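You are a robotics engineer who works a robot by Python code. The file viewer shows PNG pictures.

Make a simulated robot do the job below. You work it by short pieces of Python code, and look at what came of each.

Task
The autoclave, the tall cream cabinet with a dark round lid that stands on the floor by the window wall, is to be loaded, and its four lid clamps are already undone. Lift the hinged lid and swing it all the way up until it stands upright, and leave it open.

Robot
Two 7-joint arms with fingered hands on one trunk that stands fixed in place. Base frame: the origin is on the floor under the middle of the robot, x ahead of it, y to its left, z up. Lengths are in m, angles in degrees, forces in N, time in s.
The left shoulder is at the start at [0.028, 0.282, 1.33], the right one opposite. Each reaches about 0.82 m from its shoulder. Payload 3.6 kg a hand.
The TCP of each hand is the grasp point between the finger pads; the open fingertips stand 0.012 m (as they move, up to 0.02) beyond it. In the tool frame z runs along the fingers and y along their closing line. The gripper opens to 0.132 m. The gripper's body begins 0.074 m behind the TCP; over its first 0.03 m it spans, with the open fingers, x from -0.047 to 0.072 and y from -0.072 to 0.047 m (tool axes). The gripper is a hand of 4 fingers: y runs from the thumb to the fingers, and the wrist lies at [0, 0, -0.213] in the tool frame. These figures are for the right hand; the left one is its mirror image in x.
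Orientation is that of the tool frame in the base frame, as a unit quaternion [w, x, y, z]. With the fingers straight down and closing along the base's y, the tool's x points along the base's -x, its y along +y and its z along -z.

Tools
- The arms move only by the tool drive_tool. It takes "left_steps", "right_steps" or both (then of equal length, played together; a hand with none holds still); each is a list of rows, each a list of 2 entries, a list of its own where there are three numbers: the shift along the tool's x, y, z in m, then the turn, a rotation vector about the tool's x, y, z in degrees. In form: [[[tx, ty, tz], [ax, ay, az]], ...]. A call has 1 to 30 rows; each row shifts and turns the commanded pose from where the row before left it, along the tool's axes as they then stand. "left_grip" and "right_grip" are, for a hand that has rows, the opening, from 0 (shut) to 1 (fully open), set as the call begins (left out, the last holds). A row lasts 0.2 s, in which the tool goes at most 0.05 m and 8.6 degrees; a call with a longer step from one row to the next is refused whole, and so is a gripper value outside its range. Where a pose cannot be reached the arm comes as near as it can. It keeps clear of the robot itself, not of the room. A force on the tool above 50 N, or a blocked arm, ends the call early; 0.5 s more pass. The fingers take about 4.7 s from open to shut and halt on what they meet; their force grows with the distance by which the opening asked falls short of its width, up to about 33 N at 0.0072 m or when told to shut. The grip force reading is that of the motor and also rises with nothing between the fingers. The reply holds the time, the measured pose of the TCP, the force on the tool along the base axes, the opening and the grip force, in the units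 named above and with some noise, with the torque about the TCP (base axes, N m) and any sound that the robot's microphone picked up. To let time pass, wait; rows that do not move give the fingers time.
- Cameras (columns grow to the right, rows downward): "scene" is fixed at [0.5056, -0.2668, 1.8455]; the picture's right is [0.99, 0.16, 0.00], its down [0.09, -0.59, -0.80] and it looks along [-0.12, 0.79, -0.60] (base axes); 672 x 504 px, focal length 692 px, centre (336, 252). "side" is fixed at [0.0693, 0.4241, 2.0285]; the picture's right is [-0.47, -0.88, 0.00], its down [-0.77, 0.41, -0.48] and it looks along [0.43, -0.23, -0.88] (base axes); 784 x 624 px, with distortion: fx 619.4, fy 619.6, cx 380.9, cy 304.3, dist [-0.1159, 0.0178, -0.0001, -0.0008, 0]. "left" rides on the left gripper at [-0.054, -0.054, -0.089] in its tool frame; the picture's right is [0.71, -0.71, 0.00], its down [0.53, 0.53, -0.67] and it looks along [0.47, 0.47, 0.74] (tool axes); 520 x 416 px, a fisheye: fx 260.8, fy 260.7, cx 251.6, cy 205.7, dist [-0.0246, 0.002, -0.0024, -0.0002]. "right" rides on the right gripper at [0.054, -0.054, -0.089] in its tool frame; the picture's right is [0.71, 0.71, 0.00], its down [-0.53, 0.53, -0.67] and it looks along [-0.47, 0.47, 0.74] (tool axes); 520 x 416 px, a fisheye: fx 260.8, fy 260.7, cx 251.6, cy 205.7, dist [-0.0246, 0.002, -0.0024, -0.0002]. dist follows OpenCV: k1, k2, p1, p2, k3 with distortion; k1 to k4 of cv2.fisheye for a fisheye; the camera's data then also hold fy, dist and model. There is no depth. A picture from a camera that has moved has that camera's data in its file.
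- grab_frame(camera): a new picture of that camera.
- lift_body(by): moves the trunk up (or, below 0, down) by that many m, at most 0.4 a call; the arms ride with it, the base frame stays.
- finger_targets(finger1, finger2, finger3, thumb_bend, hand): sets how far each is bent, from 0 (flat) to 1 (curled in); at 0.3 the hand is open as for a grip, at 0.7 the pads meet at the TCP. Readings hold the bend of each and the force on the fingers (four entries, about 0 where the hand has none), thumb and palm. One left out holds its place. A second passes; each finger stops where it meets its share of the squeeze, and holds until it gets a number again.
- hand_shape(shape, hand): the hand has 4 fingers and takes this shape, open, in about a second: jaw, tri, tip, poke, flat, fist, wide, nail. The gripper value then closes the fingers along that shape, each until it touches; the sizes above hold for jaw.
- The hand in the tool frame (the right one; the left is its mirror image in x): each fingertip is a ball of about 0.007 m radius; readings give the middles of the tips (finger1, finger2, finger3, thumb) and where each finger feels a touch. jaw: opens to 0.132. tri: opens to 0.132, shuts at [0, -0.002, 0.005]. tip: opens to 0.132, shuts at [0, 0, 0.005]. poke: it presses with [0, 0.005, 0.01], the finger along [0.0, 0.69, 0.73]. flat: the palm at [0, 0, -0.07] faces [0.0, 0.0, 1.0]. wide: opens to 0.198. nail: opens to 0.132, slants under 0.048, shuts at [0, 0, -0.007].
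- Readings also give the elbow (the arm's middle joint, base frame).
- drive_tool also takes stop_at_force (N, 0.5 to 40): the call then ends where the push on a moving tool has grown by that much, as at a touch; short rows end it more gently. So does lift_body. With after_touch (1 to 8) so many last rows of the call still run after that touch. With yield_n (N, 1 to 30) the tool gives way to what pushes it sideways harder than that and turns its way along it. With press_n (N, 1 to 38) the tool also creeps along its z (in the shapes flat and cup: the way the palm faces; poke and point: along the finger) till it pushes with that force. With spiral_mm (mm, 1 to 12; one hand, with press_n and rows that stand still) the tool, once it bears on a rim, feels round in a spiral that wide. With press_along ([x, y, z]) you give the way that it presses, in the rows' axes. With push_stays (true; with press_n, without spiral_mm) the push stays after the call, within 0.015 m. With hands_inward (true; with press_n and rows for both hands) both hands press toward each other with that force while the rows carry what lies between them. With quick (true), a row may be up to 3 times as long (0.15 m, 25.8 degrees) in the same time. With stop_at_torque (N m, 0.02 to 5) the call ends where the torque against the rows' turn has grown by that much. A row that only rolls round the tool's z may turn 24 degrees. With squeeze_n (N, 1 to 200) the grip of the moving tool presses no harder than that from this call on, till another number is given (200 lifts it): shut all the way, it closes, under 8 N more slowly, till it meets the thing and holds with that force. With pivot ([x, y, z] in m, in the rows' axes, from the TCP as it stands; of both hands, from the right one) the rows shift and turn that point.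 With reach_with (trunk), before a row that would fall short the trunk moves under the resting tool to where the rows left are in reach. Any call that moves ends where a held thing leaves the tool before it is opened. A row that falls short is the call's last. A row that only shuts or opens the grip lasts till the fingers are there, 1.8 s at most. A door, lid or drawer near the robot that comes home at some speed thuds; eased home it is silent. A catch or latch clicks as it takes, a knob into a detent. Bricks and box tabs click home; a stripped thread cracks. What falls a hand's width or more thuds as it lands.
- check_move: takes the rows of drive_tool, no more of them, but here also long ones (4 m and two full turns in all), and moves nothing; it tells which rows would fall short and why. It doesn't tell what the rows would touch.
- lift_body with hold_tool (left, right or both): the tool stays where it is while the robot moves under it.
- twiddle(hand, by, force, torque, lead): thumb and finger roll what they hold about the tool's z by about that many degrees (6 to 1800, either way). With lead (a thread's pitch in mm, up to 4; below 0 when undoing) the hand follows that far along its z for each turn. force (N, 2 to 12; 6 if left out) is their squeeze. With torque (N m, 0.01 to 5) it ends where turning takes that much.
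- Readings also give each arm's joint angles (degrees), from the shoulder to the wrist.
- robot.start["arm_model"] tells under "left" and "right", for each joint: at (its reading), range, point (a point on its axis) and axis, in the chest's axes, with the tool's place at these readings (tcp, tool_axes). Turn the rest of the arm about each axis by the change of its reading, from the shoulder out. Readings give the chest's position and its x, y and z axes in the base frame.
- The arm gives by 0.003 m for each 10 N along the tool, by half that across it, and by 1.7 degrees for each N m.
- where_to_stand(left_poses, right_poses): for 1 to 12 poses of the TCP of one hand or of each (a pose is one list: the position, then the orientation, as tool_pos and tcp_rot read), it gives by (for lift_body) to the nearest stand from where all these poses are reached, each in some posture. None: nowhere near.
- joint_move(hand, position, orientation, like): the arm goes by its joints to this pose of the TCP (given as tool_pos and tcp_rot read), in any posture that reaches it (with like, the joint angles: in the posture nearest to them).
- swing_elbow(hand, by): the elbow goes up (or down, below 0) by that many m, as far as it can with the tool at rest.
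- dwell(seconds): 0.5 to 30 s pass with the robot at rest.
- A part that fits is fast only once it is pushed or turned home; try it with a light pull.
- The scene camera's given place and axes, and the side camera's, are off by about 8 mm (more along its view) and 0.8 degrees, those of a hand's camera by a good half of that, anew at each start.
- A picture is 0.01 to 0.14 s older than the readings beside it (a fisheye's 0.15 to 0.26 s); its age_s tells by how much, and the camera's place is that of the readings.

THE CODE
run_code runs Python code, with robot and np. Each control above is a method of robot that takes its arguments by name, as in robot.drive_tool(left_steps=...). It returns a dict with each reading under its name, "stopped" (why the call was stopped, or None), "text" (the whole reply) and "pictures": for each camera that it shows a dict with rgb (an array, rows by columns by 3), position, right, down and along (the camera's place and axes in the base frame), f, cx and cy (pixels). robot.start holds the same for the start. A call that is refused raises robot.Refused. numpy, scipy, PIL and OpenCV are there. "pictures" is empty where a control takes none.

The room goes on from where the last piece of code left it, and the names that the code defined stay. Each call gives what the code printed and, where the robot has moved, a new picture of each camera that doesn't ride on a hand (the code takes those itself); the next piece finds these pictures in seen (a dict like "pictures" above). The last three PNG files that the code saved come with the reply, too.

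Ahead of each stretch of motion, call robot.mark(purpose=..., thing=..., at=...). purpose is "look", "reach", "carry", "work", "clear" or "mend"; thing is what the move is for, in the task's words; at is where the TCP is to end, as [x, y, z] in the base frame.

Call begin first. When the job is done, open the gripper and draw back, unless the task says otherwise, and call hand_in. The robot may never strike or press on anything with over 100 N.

Request:
begin()

```text
The code runs in /workdir/runs/start0.
time_s: 0.0
left_tool_pos: [0.2311, 0.3502, 1.4057]
left_tcp_rot: [-0.001, -0.001, 1.0, 0.001]
left_wrist_force: [-1.1, -0.4, 0.8]
left_wrist_torque: [-0.04, -0.01, 0.03]
left_width: 0.1318
left_grasp_force: 0.0
left_shape: jaw
left_bend: [0.3, 0.3, 0.3, 0.3]
left_finger forces: [0.0, 0.0, 0.0, 0.1, 0.1, 0.1]
left_fingertips: [[-0.0731, 0.0001, 0.0044], [0.0, 0.0734, 0.0051], [0.0729, 0.0002, 0.0049], [0.0002, -0.0731, 0.0049]]
left_joint angles: [22.2, 130.9, 17.3, 118.0, -34.3, 101.0, -50.8]
left_elbow: [0.0035, 0.5116, 1.5411]
right_tool_pos: [0.286, 0.0457, 1.4373]
right_tcp_rot: [0.0, 0.0, 1.0, 0.0]
right_wrist_force: [0.6, -0.4, -0.3]
right_wrist_torque: [0.02, -0.04, 0.0]
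right_width: 0.132
right_grasp_force: 0.1
right_shape: jaw
right_bend: [0.3, 0.3, 0.3, 0.3]
right_finger forces: [0.0, 0.0, 0.0, 0.1, 0.0, 0.0]
right_fingertips: [[0.0718, -0.0002, 0.0044], [-0.0008, 0.072, 0.0048], [-0.0722, 0.0003, 0.0055], [0.0007, -0.0722, 0.0037]]
right_joint angles: [125.4, 23.0, -58.4, 79.3, 123.9, -108.1, 4.6]
right_elbow: [0.282, -0.2225, 1.5439]
trunk travel left (down, up): [-0.605, 0.071]
chest position: [-0.0001, -0.001, 1.327]
chest axes: [[1.0, -0.0001, -0.0018], [0.0001, 1.0, -0.0001], [0.0018, 0.0001, 1.0]]
at 0 s; pictures: scene, side
```

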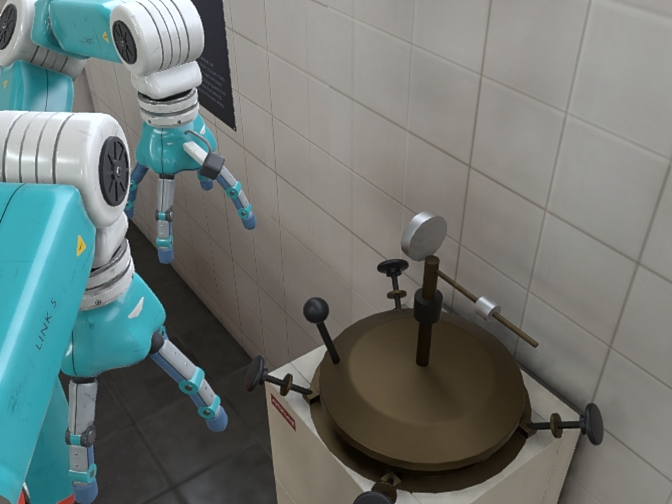

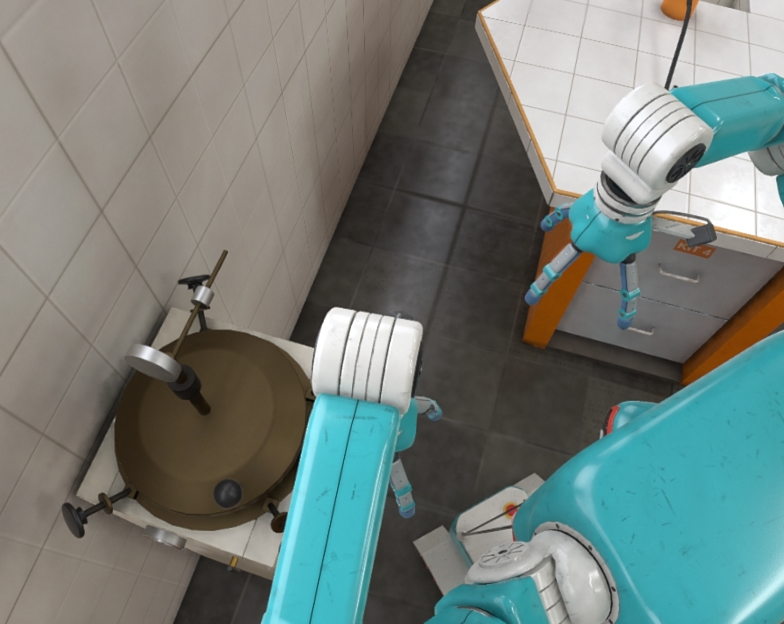

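```python
import numpy as np, cv2
from PIL import Image
print(robot.start.keys())
print(robot.start['arm_model'])
P={}
for c in ['scene','side','left','right']:
    r=robot.grab_frame(camera=c)
    P[c]=r['pictures'][c]
    print(c,{k:v for k,v in P[c].items() if k!='rgb'})
def crop(c,box,s,name,pic=None):
    p=pic or P[c]
    im=Image.fromarray(np.asarray(p['rgb']).astype(np.uint8)).crop(box)
    im=im.resize((im.width*s,im.height*s),Image.BICUBIC); im.save(name)
crop('scene',(230,190,630,504),3,'a.png')
crop('side',(40,230,360,600),3,'b.png')
Image.fromarray(np.hstack([P['left']['rgb'],P['right']['rgb']])).resize((1560,624)).save('c.png')
```

```text
dict_keys(['stopped', 'text', 'time_s', 'left_tool_pos', 'left_tcp_rot', 'left_wrist_force', 'left_wrist_torque', 'left_width', 'left_grasp_force', 'left_shape', 'left_bend', 'left_finger forces', 'left_fingertips', 'left_joint angles', 'left_elbow', 'right_tool_pos', 'right_tcp_rot', 'right_wrist_force', 'right_wrist_torque', 'right_width', 'right_grasp_force', 'right_shape', 'right_bend', 'right_finger forces', 'right_fingertips', 'right_joint angles', 'right_elbow', 'trunk travel left (down, up)', 'chest position', 'chest axes', 'pictures', 'arm_model'])
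{'left': {'at': [22.16, 130.86, 17.33, 117.99, -34.34, 100.98, -50.82], 'range': [[-66.0, 170.0], [-23.0, 147.0], [-147.0, 147.0], [2.0, 144.0], [-164.0, 164.0], [-115.0, 115.0], [-172.0, 172.0]], 'point': [[0.0193, 0.2145, 0.0015], [0.0269, 0.2821, 0.0029], [0.0127, 0.3537, 0.0615], [0.0023, 0.5122, 0.2143], [0.0792, 0.4707, 0.2556], [0.2282, 0.3493, 0.2933], [0.2283, 0.3493, 0.2383]], 'axis': [[0.0002, -0.9553, -0.2956], [0.9259, -0.1115, 0.3609], [0.1518, -0.765, -0.6259], [0.6059, 0.5723, -0.5526], [-0.7608, 0.6198, -0.1923], [0.6314, 0.7754, 0.0013], [-0.0023, 0.0002, 1.0]], 'slides': [False, False, False, False, False, False, False], 'tcp': [0.2286, 0.3493, 0.0804], 'tool_axes': [[-1.0, -0.0004, -0.0023], [-0.0004, 1.0, -0.0002], [0.0023, -0.0002, -1.0]]}, 'right': {'at': [125.38, 23.03, -58.43, 79.27, 123.94, -108.05, 4.65], 'range': [[-66.0, 170.0], [-23.0, 147.0], [-147.0, 147.0], [2.0, 144.0], [-164.0, 164.0], [-115.0, 115.0], [-172.0, 172.0]], 'point': [[0.0193, -0.2147, 0.0015], [0.0357, -0.2733, 0.0318], [0.1115, -0.2665, 0.0862], [0.2818, -0.2228, 0.219], [0.2992, -0.1386, 0.2631], [0.284, 0.047, 0.3238], [0.2841, 0.047, 0.2688]], 'axis': [[-0.0002, -0.9554, 0.2955], [0.5794, -0.2409, -0.7786], [0.8108, 0.0729, 0.5808], [-0.5372, -0.3015, 0.7877], [-0.0775, 0.9476, 0.3098], [0.9967, 0.0809, 0.0018], [0.0018, 0.0001, -1.0]], 'slides': [False, False, False, False, False, False, False], 'tcp': [0.2844, 0.047, 0.1109], 'tool_axes': [[-1.0, 0.0001, -0.0018], [0.0001, 1.0, 0.0001], [0.0018, 0.0001, -1.0]]}}
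scene {'position': array([ 0.5056, -0.2668,  1.8455]), 'right': array([0.9878, 0.156 , 0.    ]), 'down': array([ 0.0938, -0.5944, -0.7987]), 'along': array([-0.1246,  0.7889, -0.6017]), 'f': 692.4, 'cx': 336.0, 'cy': 252.0, 'age_s': 0.04}
side {'position': array([0.0693, 0.4241, 2.0285]), 'right': array([-0.4731, -0.881 ,  0.    ]), 'down': array([-0.7715,  0.4143, -0.4828]), 'along': array([ 0.4254, -0.2284, -0.8757]), 'f': 619.4, 'cx': 380.9, 'cy': 304.3, 'fy': 619.6, 'dist': array([-1.159e-01,  1.780e-02, -1.000e-04, -8.000e-04,  0.000e+00]), 'model': 'radial', 'age_s': 0.058}
left {'position': array([0.2857, 0.295 , 1.4954]), 'right': array([-0.7068, -0.7074,  0.0012]), 'down': array([-0.5258,  0.5265,  0.6681]), 'along': array([-0.4731,  0.4716, -0.7441]), 'f': 260.8, 'cx': 251.6, 'cy': 205.7, 'fy': 260.7, 'dist': array([-0.0246,  0.002 , -0.0024, -0.0002]), 'model': 'fisheye', 'age_s': 0.173}
right {'position': array([ 0.2335, -0.0077,  1.5247]), 'right': array([-0.7064,  0.7078,  0.0013]), 'down': array([0.5277, 0.5254, 0.6675]), 'along': array([ 0.4718,  0.4723, -0.7446]), 'f': 260.8, 'cx': 251.6, 'cy': 205.7, 'fy': 260.7, 'dist': array([-0.0246,  0.002 , -0.0024, -0.0002]), 'model': 'fisheye', 'age_s': 0.176}
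at 0 s; pictures: a.png, b.png, c.png
```

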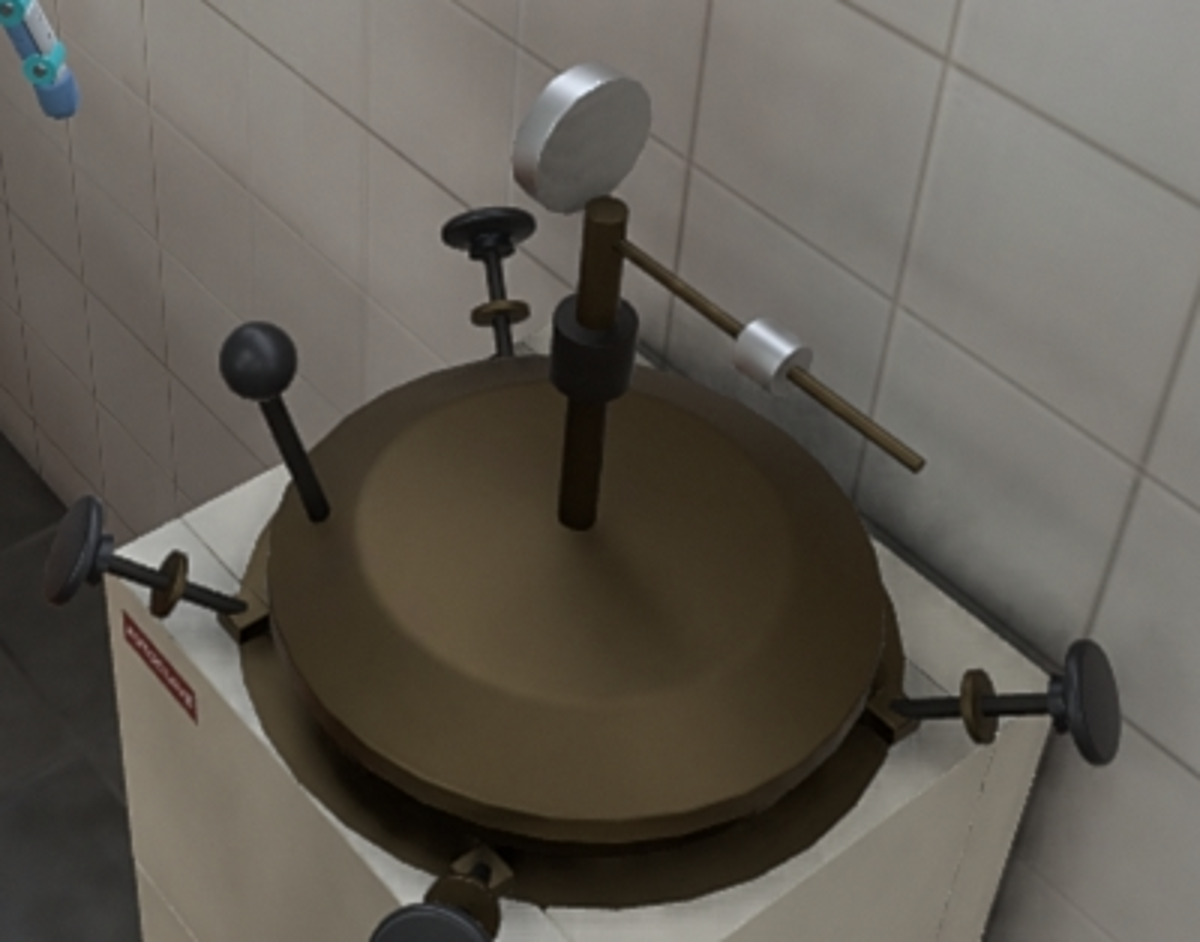

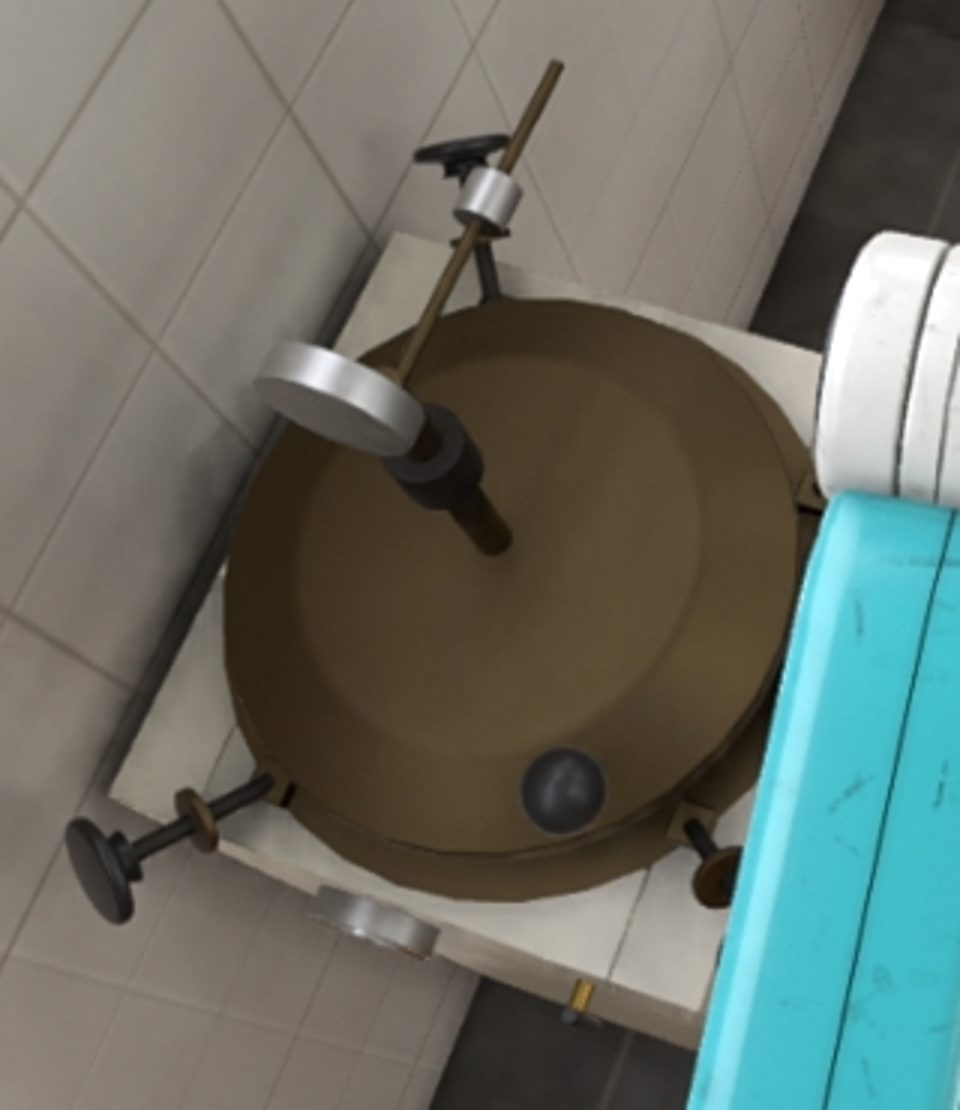

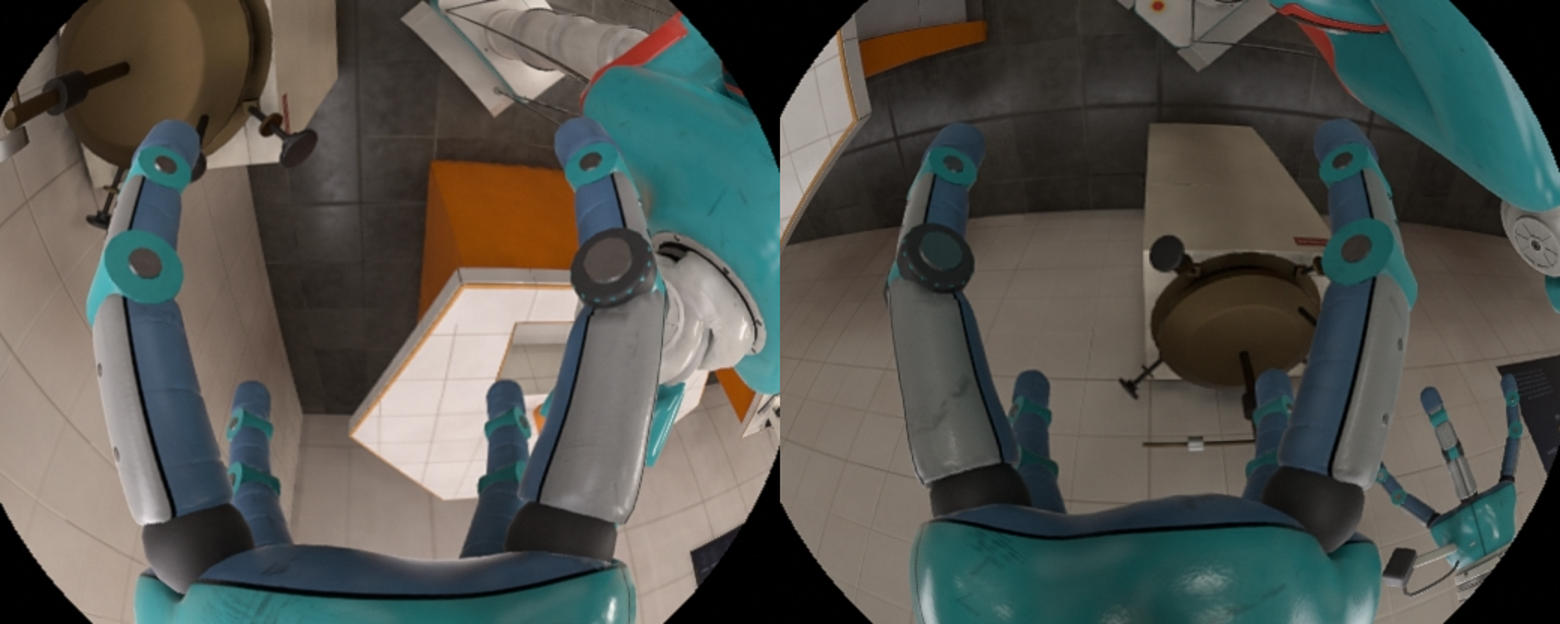

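```python
from scipy.spatial.transform import Rotation as Rot
def ray(p,u,v):
    fx=p['f'];fy=p.get('fy',fx)
    K=np.array([[fx,0,p['cx']],[0,fy,p['cy']],[0,0,1.]])
    pt=np.array([[[u,v]]],float)
    if p.get('model')=='fisheye': x,y=cv2.fisheye.undistortPoints(pt,K,np.array(p['dist'],float))[0,0]
    elif 'dist' in p: x,y=cv2.undistortPoints(pt,K,np.array(p['dist'],float))[0,0]
    else: x,y=(u-p['cx'])/fx,(v-p['cy'])/fy
    d=np.array(p['right'])*x+np.array(p['down'])*y+np.array(p['along'])
    return np.array(p['position']),d/np.linalg.norm(d)
def proj(p,X):
    X=np.atleast_2d(np.array(X,float))-np.array(p['position'])
    R=np.array([p['right'],p['down'],p['along']])
    Y=X@R.T
    fx=p['f'];fy=p.get('fy',fx)
    K=np.array([[fx,0,p['cx']],[0,fy,p['cy']],[0,0,1.]])
    if p.get('model')=='fisheye':
        r=np.hypot(Y[:,0],Y[:,1]);th=np.arctan2(r,Y[:,2]);k=p['dist']
        td=th*(1+k[0]*th**2+k[1]*th**4+k[2]*th**6+k[3]*th**8)
        return np.c_[p['cx']+fx*td*Y[:,0]/r,p['cy']+fy*td*Y[:,1]/r]
    d=np.array(p['dist'],float) if 'dist' in p else np.zeros(5)
    return cv2.projectPoints(Y.reshape(-1,1,3),np.zeros(3),np.zeros(3),K,d)[0].reshape(-1,2)
def tri(obs):
    A=np.zeros((3,3));b=np.zeros(3);rs=[]
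    for p,u,v in obs:
        o,d=ray(p,u,v);M=np.eye(3)-np.outer(d,d);A+=M;b+=M@o;rs.append((o,d))
    X=np.linalg.solve(A,b)
    return X,[round(float(np.linalg.norm(np.cross(X-o,d))),4) for o,d in rs]
def onz(p,u,v,z):
    o,d=ray(p,u,v);return o+d*(z-o[2])/d[2]
sc=lambda u,v:(P['scene'],230+u/3-.33,190+v/3-.33)
sd=lambda u,v:(P['side'],40+u/3-.33,230+v/3-.33)
np.set_printoptions(precision=4,suppress=True)
pts={'ball':((258,360),(563,790)),'stem base':((577,520),(493,540)),'rod end':((920,465),(556,64)),'weight':((772,355),(488,198)),
'gauge':((582,138),(340,398)),'knob far-left':((489,228),(98,870)),'knob right':((1092,702),(463,150)),'lug left':((245,612),(692,825)),'lug near':((482,870),(815,490)),
'washer fl':((500,312),(197,820)),'washer r':((978,706),(480,235)),'corner r':((1055,685),(397,232)),'corner fl':((523,343),(108,795)),'corner l':((103,560),(700,1010))}
T={}
for k,(a,b) in pts.items():
    T[k],e=tri([sc(*a),sd(*b)]);print(k,T[k],e)
crop('left',(0,0,260,200),5,'a.png')
crop('right',(200,130,400,320),6,'b.png')
```

```text
ball [0.3441 0.5344 1.115 ] [0.0028, 0.0028]
stem base [0.5182 0.5267 1.0313] [0.0024, 0.0024]
rod end [0.6551 0.3854 1.2322] [0.001, 0.001]
weight [0.5954 0.4446 1.2332] [0.0007, 0.0007]
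gauge [0.5033 0.5395 1.2736] [0.0008, 0.0008]
knob far-left [0.4478 0.7913 1.0169] [0.002, 0.002]
knob right [0.778  0.4524 1.0214] [0.0021, 0.0021]
lug left [0.3394 0.4958 0.9603] [0.0044, 0.0044]
lug near [0.4862 0.3473 0.9659] [0.0034, 0.0034]
washer fl [0.4602 0.7417 0.9888] [0.0026, 0.0026]
washer r [0.7299 0.4648 0.9947] [0.0011, 0.0011]
corner r [0.7809 0.5151 0.9604] [0.0014, 0.0014]
corner fl [0.493  0.7865 0.9447] [0.0201, 0.0201]
corner l [0.2481 0.5344 0.946 ] [0.0043, 0.0043]
at 0 s; pictures: a.png, b.png
```

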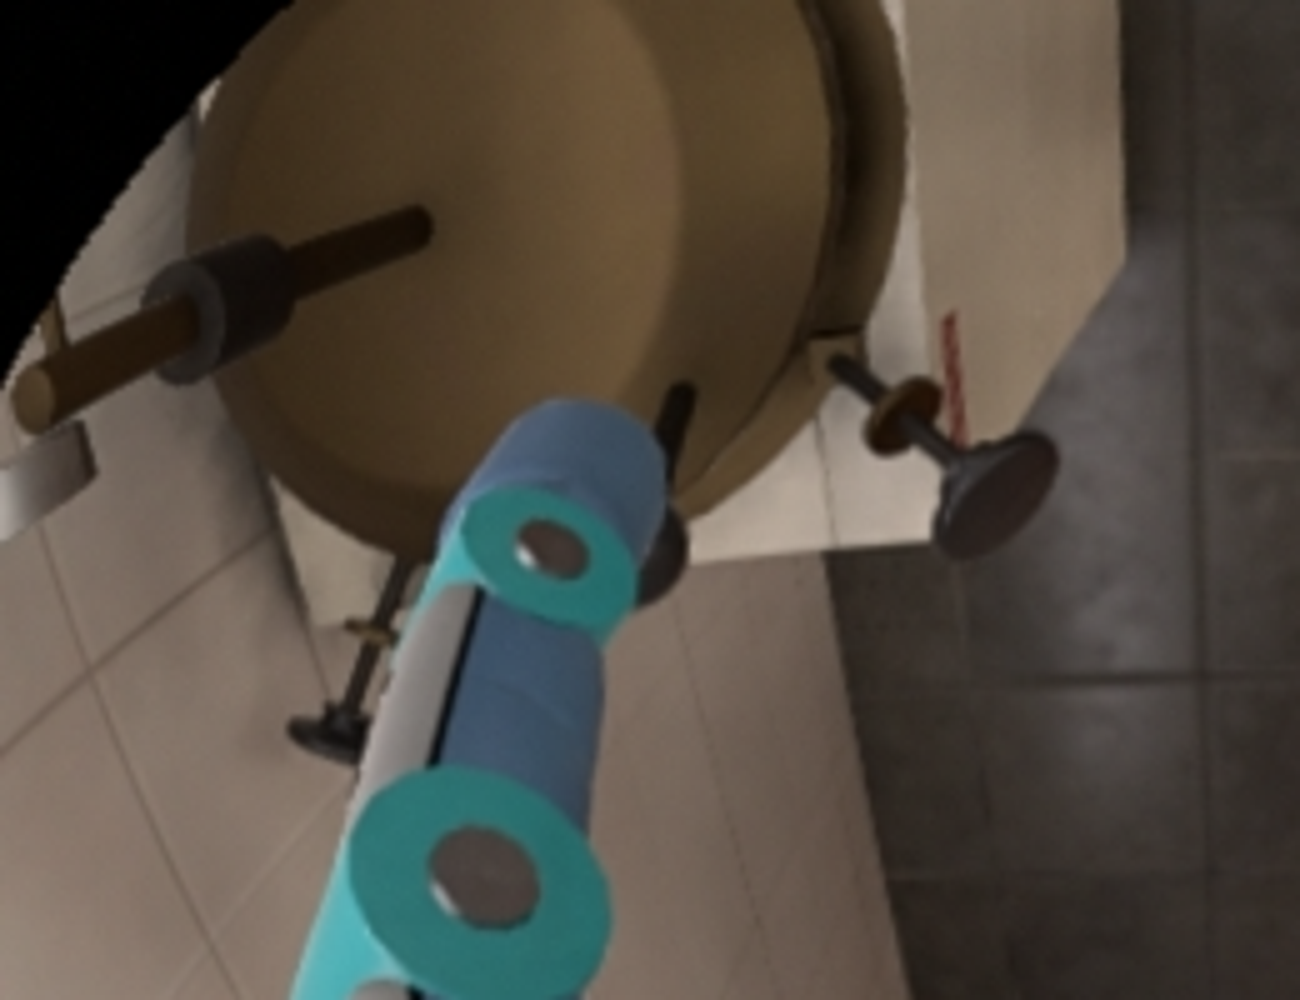

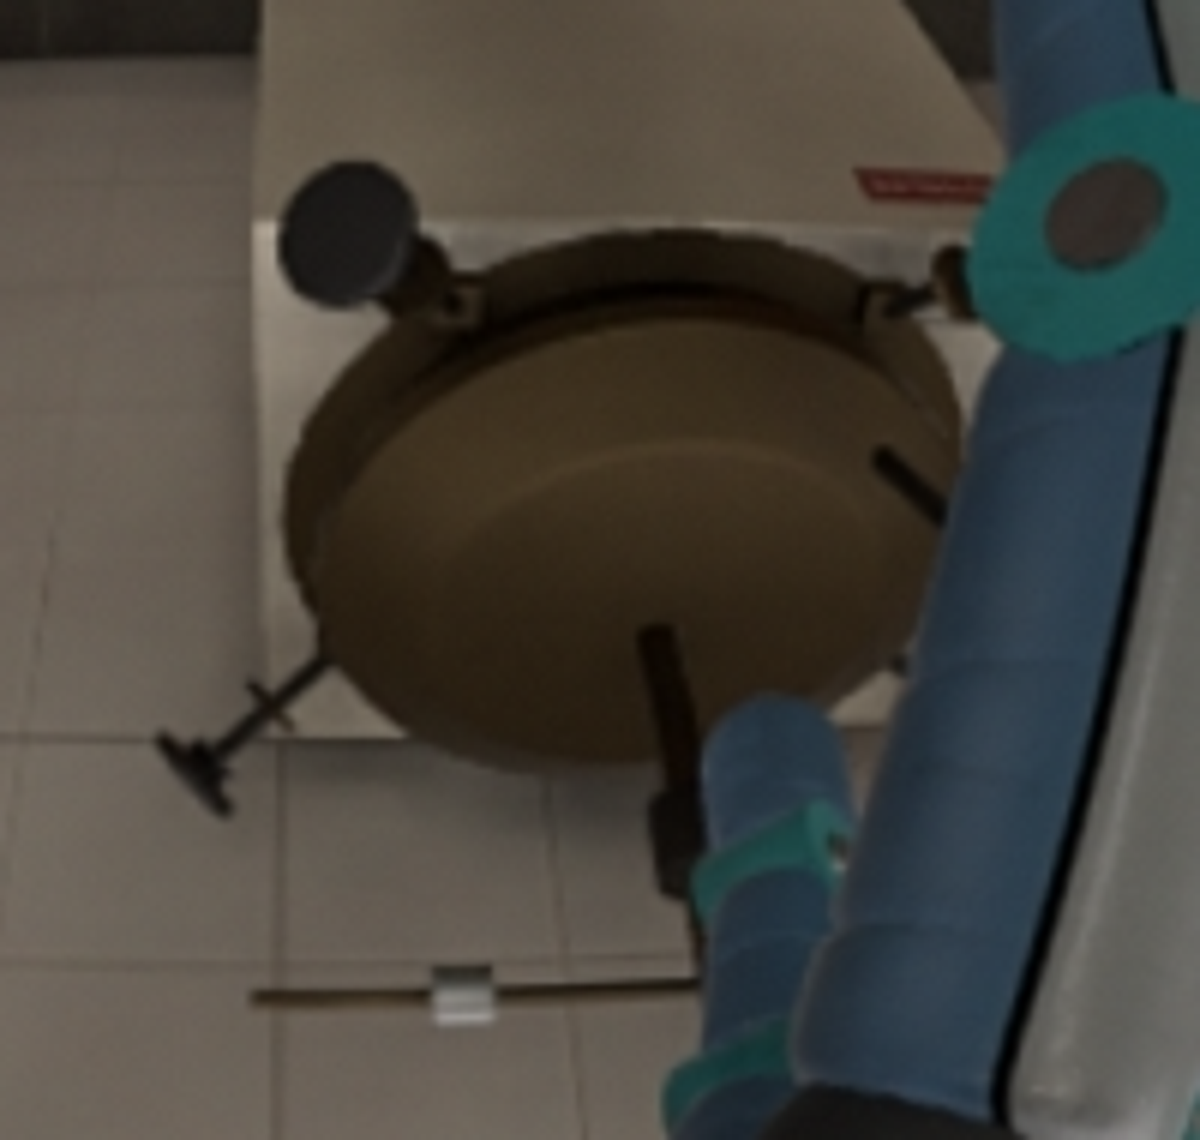

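```python
A={}
for c in ['scene','side','left','right']:
    fr=[robot.grab_frame(camera=c)['pictures'][c] for i in range(6)]
    A[c]=dict(fr[0]);A[c]['rgb']=np.mean([f['rgb'].astype(float) for f in fr],0)
    for k in ['position','right','down','along']: A[c][k]=np.mean([f[k] for f in fr],0)
def enh(p,box,s,name,g=0.55):
    a=np.asarray(p['rgb'],float)[box[1]:box[3],box[0]:box[2]]/255
    a=cv2.resize(a,None,fx=s,fy=s,interpolation=cv2.INTER_CUBIC).clip(0,1)**g
    Image.fromarray((a*255*1.15).clip(0,255).astype(np.uint8)).save(name)
enh(A['scene'],(290,280,580,504),5,'a.png')
enh(A['side'],(90,290,330,560),5,'b.png')
lf=lambda u,v:(A['left'],u/5-.4,v/5-.4)
rt=lambda u,v:(A['right'],200+u/6-.42,130+v/6-.42)
print('stalk base',tri([sc(319,516),lf(685,388),rt(882,457)]))
print('stem base',tri([sc(577,520),sd(493,540),lf(420,225),rt(655,632)]))
print('rod end',tri([sc(920,465),sd(556,64),rt(252,997)]))
print('knob left',tri([sc(72,550),lf(1000,497)]))
print('washer left',tri([sc(170,583),lf(902,415),sd(718,877)]))
```

```text
stalk base (array([0.3779, 0.5301, 0.9973]), [0.009, 0.0014, 0.0078])
stem base (array([0.5199, 0.5282, 1.0191]), [0.0089, 0.0018, 0.0022, 0.0089])
rod end (array([0.6581, 0.3855, 1.2226]), [0.0076, 0.0025, 0.0082])
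knob left (array([0.2492, 0.477 , 1.016 ]), [0.0044, 0.0044])
washer left (array([0.299 , 0.4906, 0.9815]), [0.0046, 0.004, 0.0014])
at 0 s; pictures: a.png, b.png
```

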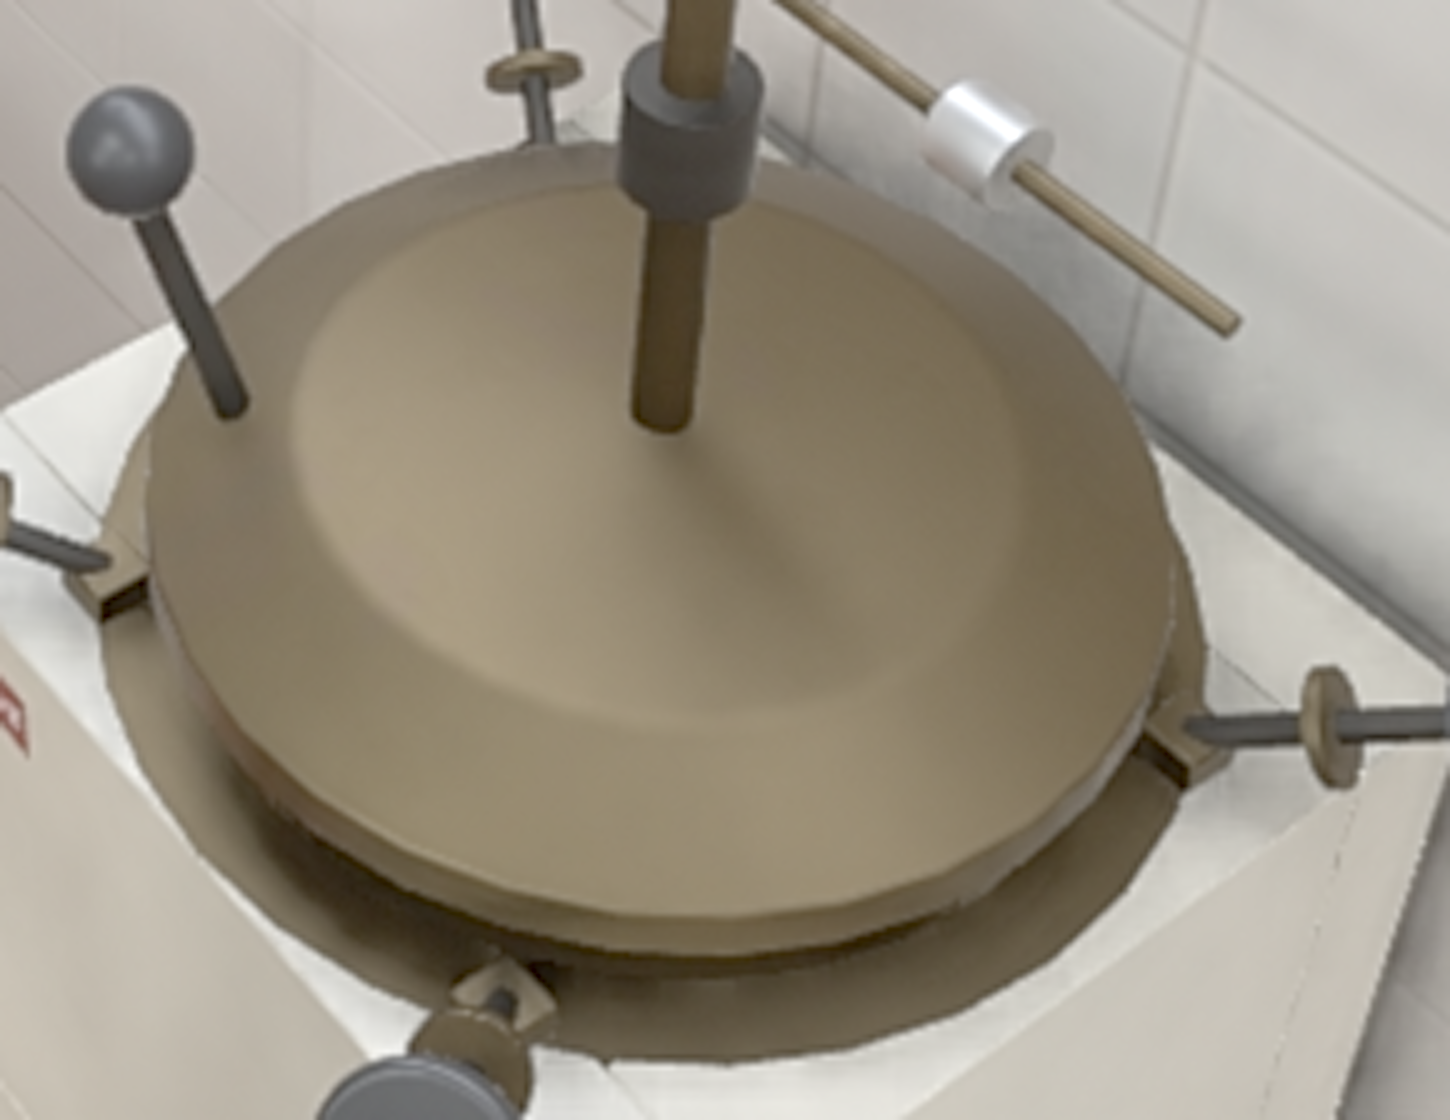

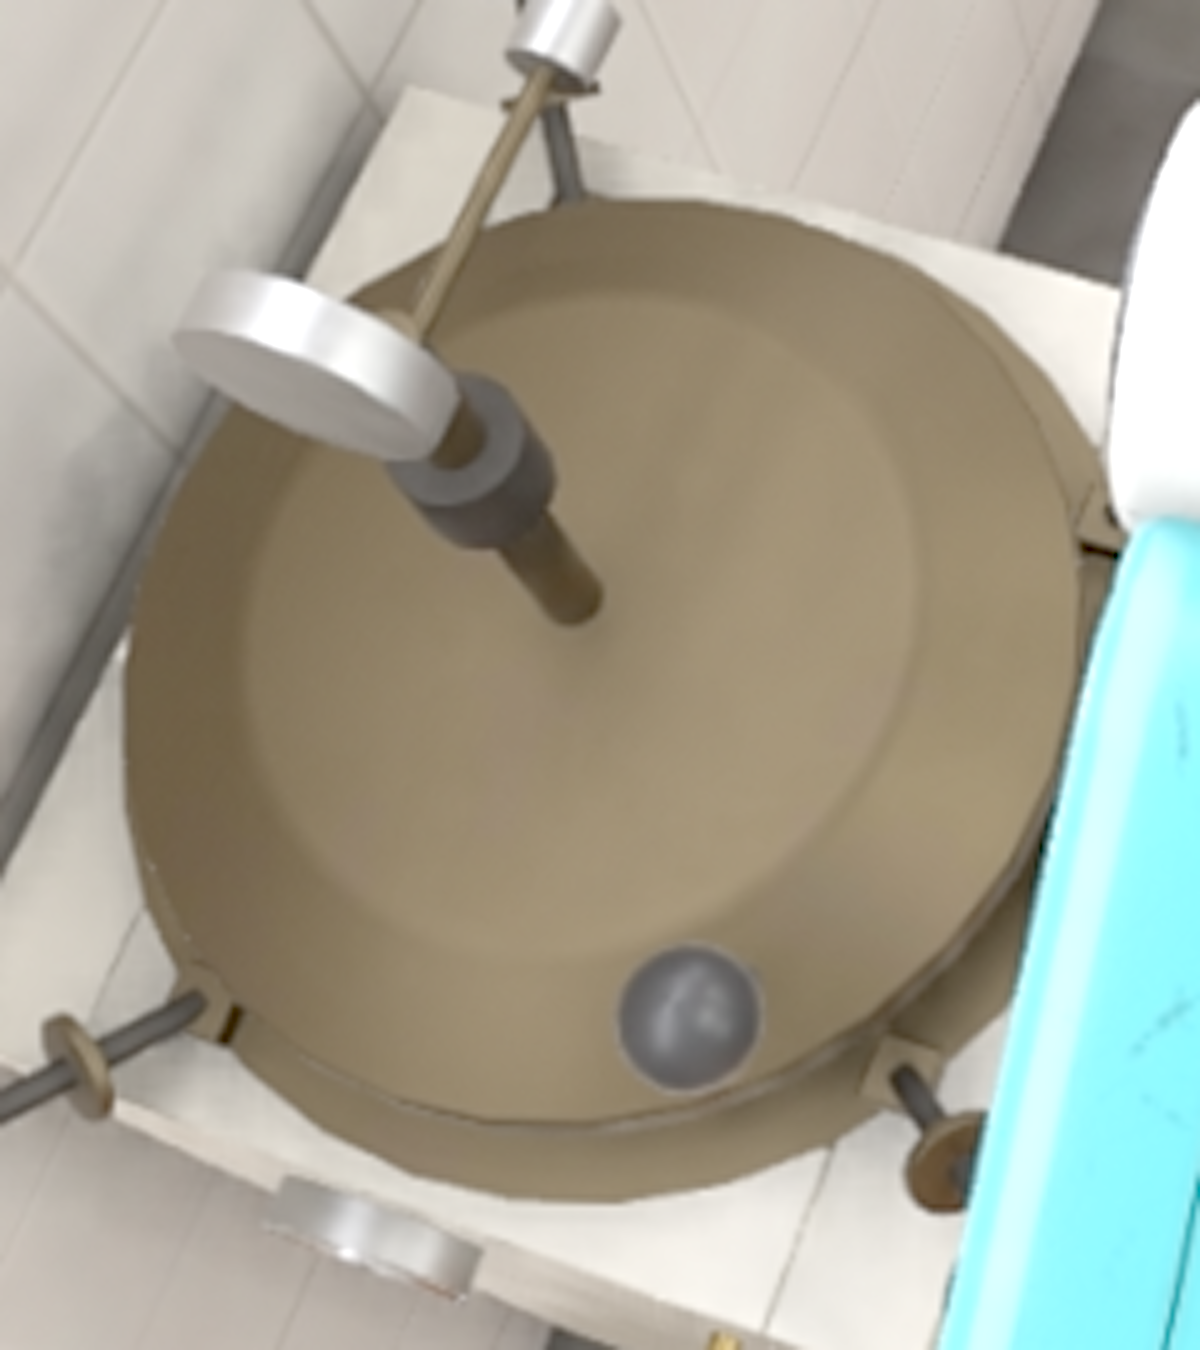

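```python
S=robot.start
def Rq(q): return Rot.from_quat([q[1],q[2],q[3],q[0]]).as_matrix()
def qR(R):
    q=Rot.from_matrix(R).as_quat();return [float(q[3]),float(q[0]),float(q[1]),float(q[2])]
tips={h:np.array(S[h+'_tool_pos'])+np.array(S[h+'_fingertips'])@Rq(S[h+'_tcp_rot']).T for h in ['left','right']}
def overlay(p,box,s,X,name,g=0.8):
    a=np.asarray(p['rgb'],float)[box[1]:box[3],box[0]:box[2]]/255
    a=(cv2.resize(a,None,fx=s,fy=s,interpolation=cv2.INTER_CUBIC).clip(0,1)**g*255).astype(np.uint8).copy()
    out=[]
    for i,(u,v) in enumerate(proj(p,X)):
        q=(int(round((u-box[0]+.5)*s-.5)),int(round((v-box[1]+.5)*s-.5)));out.append(q)
        cv2.circle(a,q,3,(255,0,0),-1);cv2.putText(a,str(i),(q[0]+5,q[1]),0,.5,(255,255,0),1)
    Image.fromarray(a).save(name);return out
X=np.vstack([tips['left'],tips['right']])
print(overlay(A['scene'],(50,160,290,504),4,X,'a.png'))
print(overlay(A['side'],(370,190,670,530),4,X,'b.png'))
```

```text
[(781, 260), (610, 105), (288, 216), (439, 393), (-102, 978), (399, 756), (624, 1074), (72, 1355)]
[(-127, 797), (-256, 1165), (138, 1284), (245, 903), (1007, 527), (645, 434), (703, 152), (1044, 234)]
at 0 s; pictures: a.png, b.png
```

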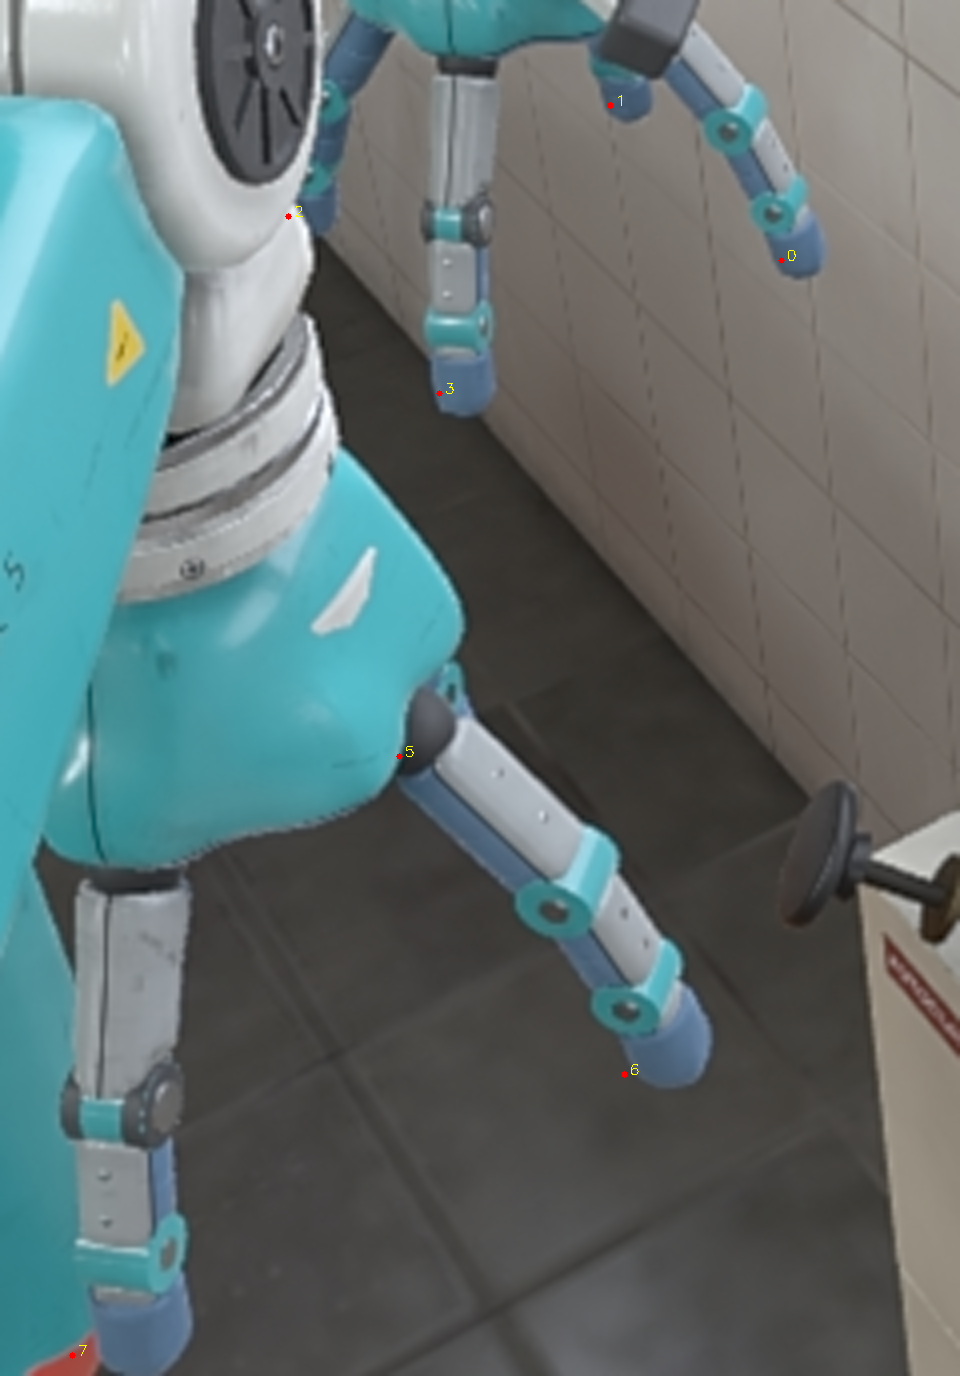

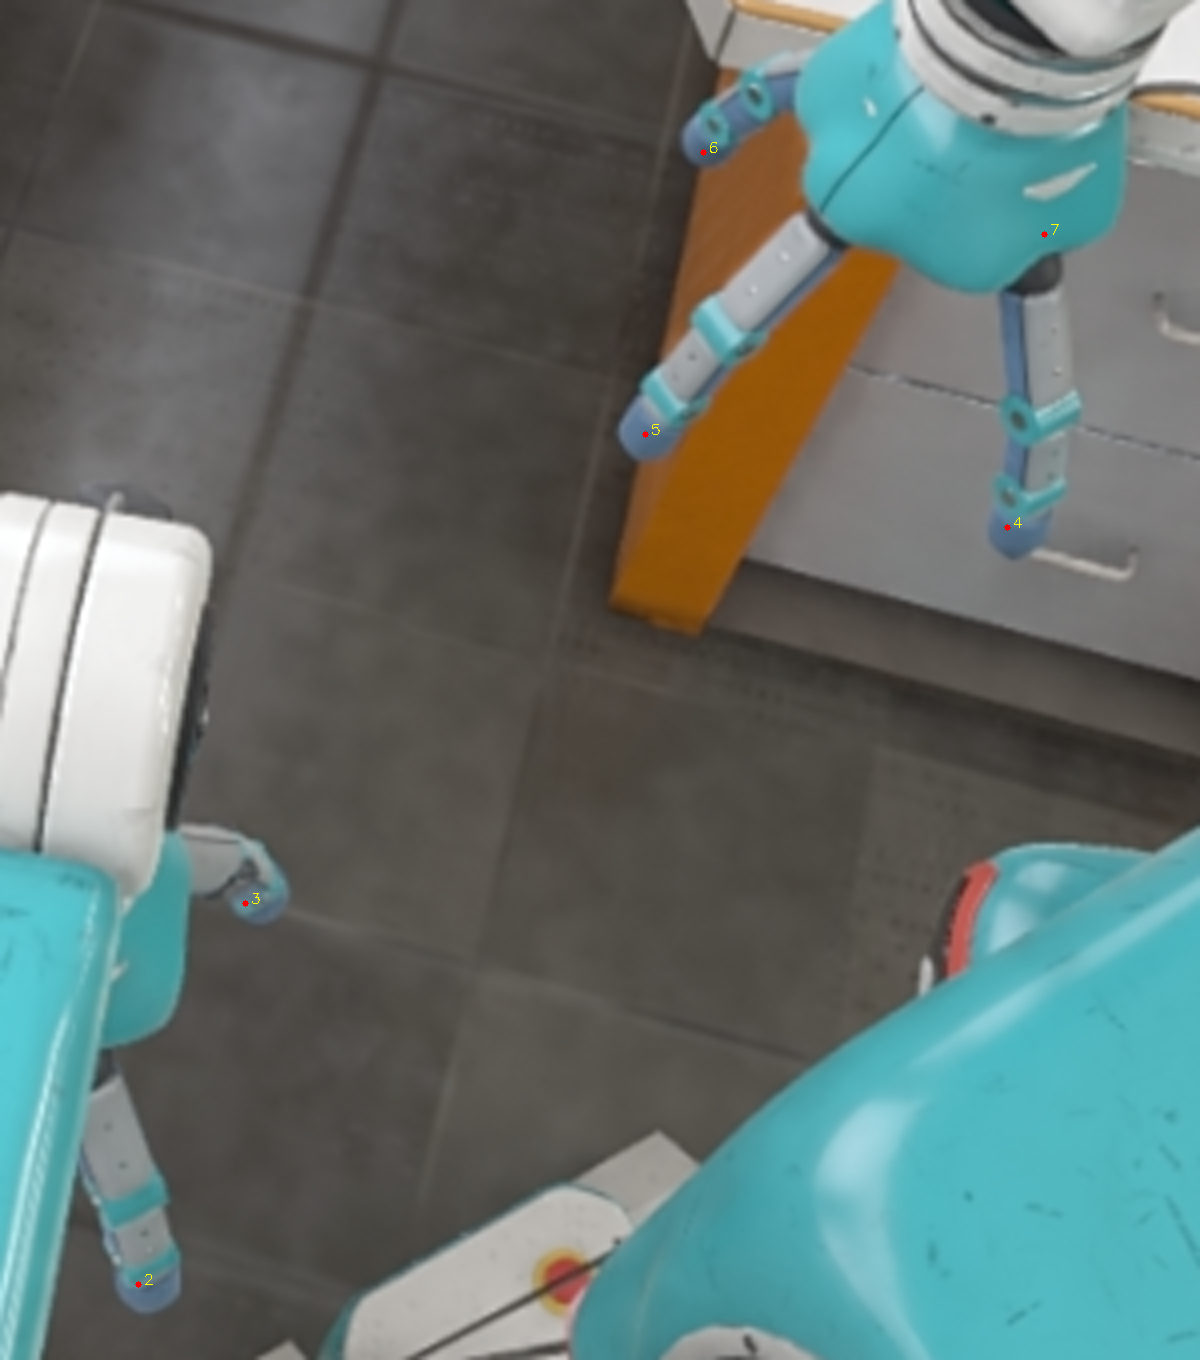

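```python
from scipy.optimize import least_squares
def px(box0,s,u,v): return (box0[0]+(u+.5)/s-.5, box0[1]+(v+.5)/s-.5)
obs=[] # cam, name, uv
def add(cam,box0,s,d):
    for k,(u,v) in d.items(): obs.append((cam,k,np.array(px(box0,s,u,v))))
add('scene',(50,160),4,{0:(800,257),1:(628,101),2:(315,214),3:(463,394),6:(668,1056),7:(142,1342)})
add('side',(370,190),4,{2:(147,1287),3:(260,902),4:(1015,535),5:(645,438),6:(705,147)})
add('scene',(230,190),3,{k:v[0] for k,v in pts.items() if k not in('corner fl',)})
add('side',(40,230),3,{k:v[1] for k,v in pts.items() if k not in('corner fl',)})
add('scene',(230,190),3,{'stalk':(319,514),'knob left':(74,550),'washer left':(170,583)})
add('left',(0,0),5,{'stalk':(683,392),'stem base':(418,226),'knob left':(998,496),'washer left':(902,415),'washer fl':(372,630),'knob far-left':(335,738),'lug left':(835,362)})
add('side',(40,230),3,{'washer left':(718,877)})
add('right',(200,130),6,{'stalk':(884,459),'stem base':(655,634),'rod end':(252,997),'weight':(463,995),'knob right':(193,775),'washer r':(270,703),'lug near':(455,303),'lug left':(890,303),'corner r':(270,738)})
cams=['scene','side','left','right']
names=sorted({k for c,k,_ in obs if isinstance(k,str)})
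X0={k:tri([(A[c],*uv) for c,kk,uv in obs if kk==k])[0] for k in names}
def adj(p,d):
    q=dict(p);R=Rot.from_rotvec(d[3:]).as_matrix()
    q['position']=np.array(p['position'])+d[:3]
    for k in['right','down','along']:q[k]=R@np.array(p[k])
    return q
TIP=np.vstack([tips['left'],tips['right']])
def res(x):
    C={c:adj(A[c],x[6*i:6*i+6]) for i,c in enumerate(cams)}
    Xs={k:x[24+3*i:27+3*i] for i,k in enumerate(names)}
    r=[]
    for c,k,uv in obs:
        if isinstance(k,str): r+=list((proj(C[c],Xs[k])[0]-uv)/0.7)
        else: r+=list((proj(C[c],TIP[k])[0]-uv)/2.5)
    for i,c in enumerate(cams):
        f=1 if i<2 else .6
        r+=list(x[6*i:6*i+3]/(.006*f))+list(x[6*i+3:6*i+6]/(np.radians(.55)*f))
    return np.array(r)
sol=least_squares(res,np.r_[np.zeros(24),np.concatenate([X0[k] for k in names])],loss='soft_l1')
x=sol.x;D={c:x[6*i:6*i+6] for i,c in enumerate(cams)}
for c in cams:print(c,D[c][:3],np.degrees(D[c][3:]))
B={k:x[24+3*i:27+3*i] for i,k in enumerate(names)}
for k in B:print(k,B[k])
print(np.sqrt(np.mean(sol.fun**2)))
C={c:adj(A[c],D[c]) for c in cams}
for a,b in [('knob far-left','knob right'),('washer fl','washer r'),('lug left','lug near'),('stem base','rod end')]:
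    d=B[b]-B[a];print(np.degrees(np.arctan2(d[1],d[0])))
th=np.radians(np.arange(0,360,15))
ring=lambda r,z:np.c_[B['stem base'][0]+r*np.cos(th),B['stem base'][1]+r*np.sin(th),z+0*th]
overlay(C['scene'],(290,280,580,504),4,np.vstack([ring(.17,.99),ring(.17,.97)]),'a.png')
overlay(C['side'],(90,290,330,560),4,np.vstack([ring(.17,.99),ring(.17,.97)]),'b.png');
```

```text
scene [-0.0036 -0.0084  0.0111] [-0.4651  0.1788 -0.2616]
side [ 0.0028  0.0009 -0.004 ] [-0.0863  0.1082 -0.0408]
left [ 0.001  -0.0009 -0.0001] [-0.0778 -0.0099 -0.0425]
right [0.0005 0.0021 0.0047] [ 0.4302 -0.0621  0.0217]
ball [0.3422 0.5322 1.1114]
corner l [0.2454 0.5316 0.9407]
corner r [0.7846 0.5137 0.948 ]
gauge [0.5024 0.5382 1.2705]
knob far-left [0.4475 0.7898 1.0102]
knob left [0.2471 0.4768 1.0085]
knob right [0.7818 0.451  1.0101]
lug left [0.3371 0.4939 0.9537]
lug near [0.4854 0.3443 0.9569]
rod end [0.6563 0.3843 1.2256]
stalk [0.376  0.5234 1.0088]
stem base [0.5179 0.5251 1.0243]
washer fl [0.4598 0.74   0.982 ]
washer left [0.2976 0.4889 0.9767]
washer r [0.7327 0.4635 0.9825]
weight [0.5954 0.4438 1.2274]
0.4780993426264125
-45.380756245761226
-45.39056032096839
-45.24109073158372
-45.499030050694635
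at 0 s; pictures: a.png, b.png
```

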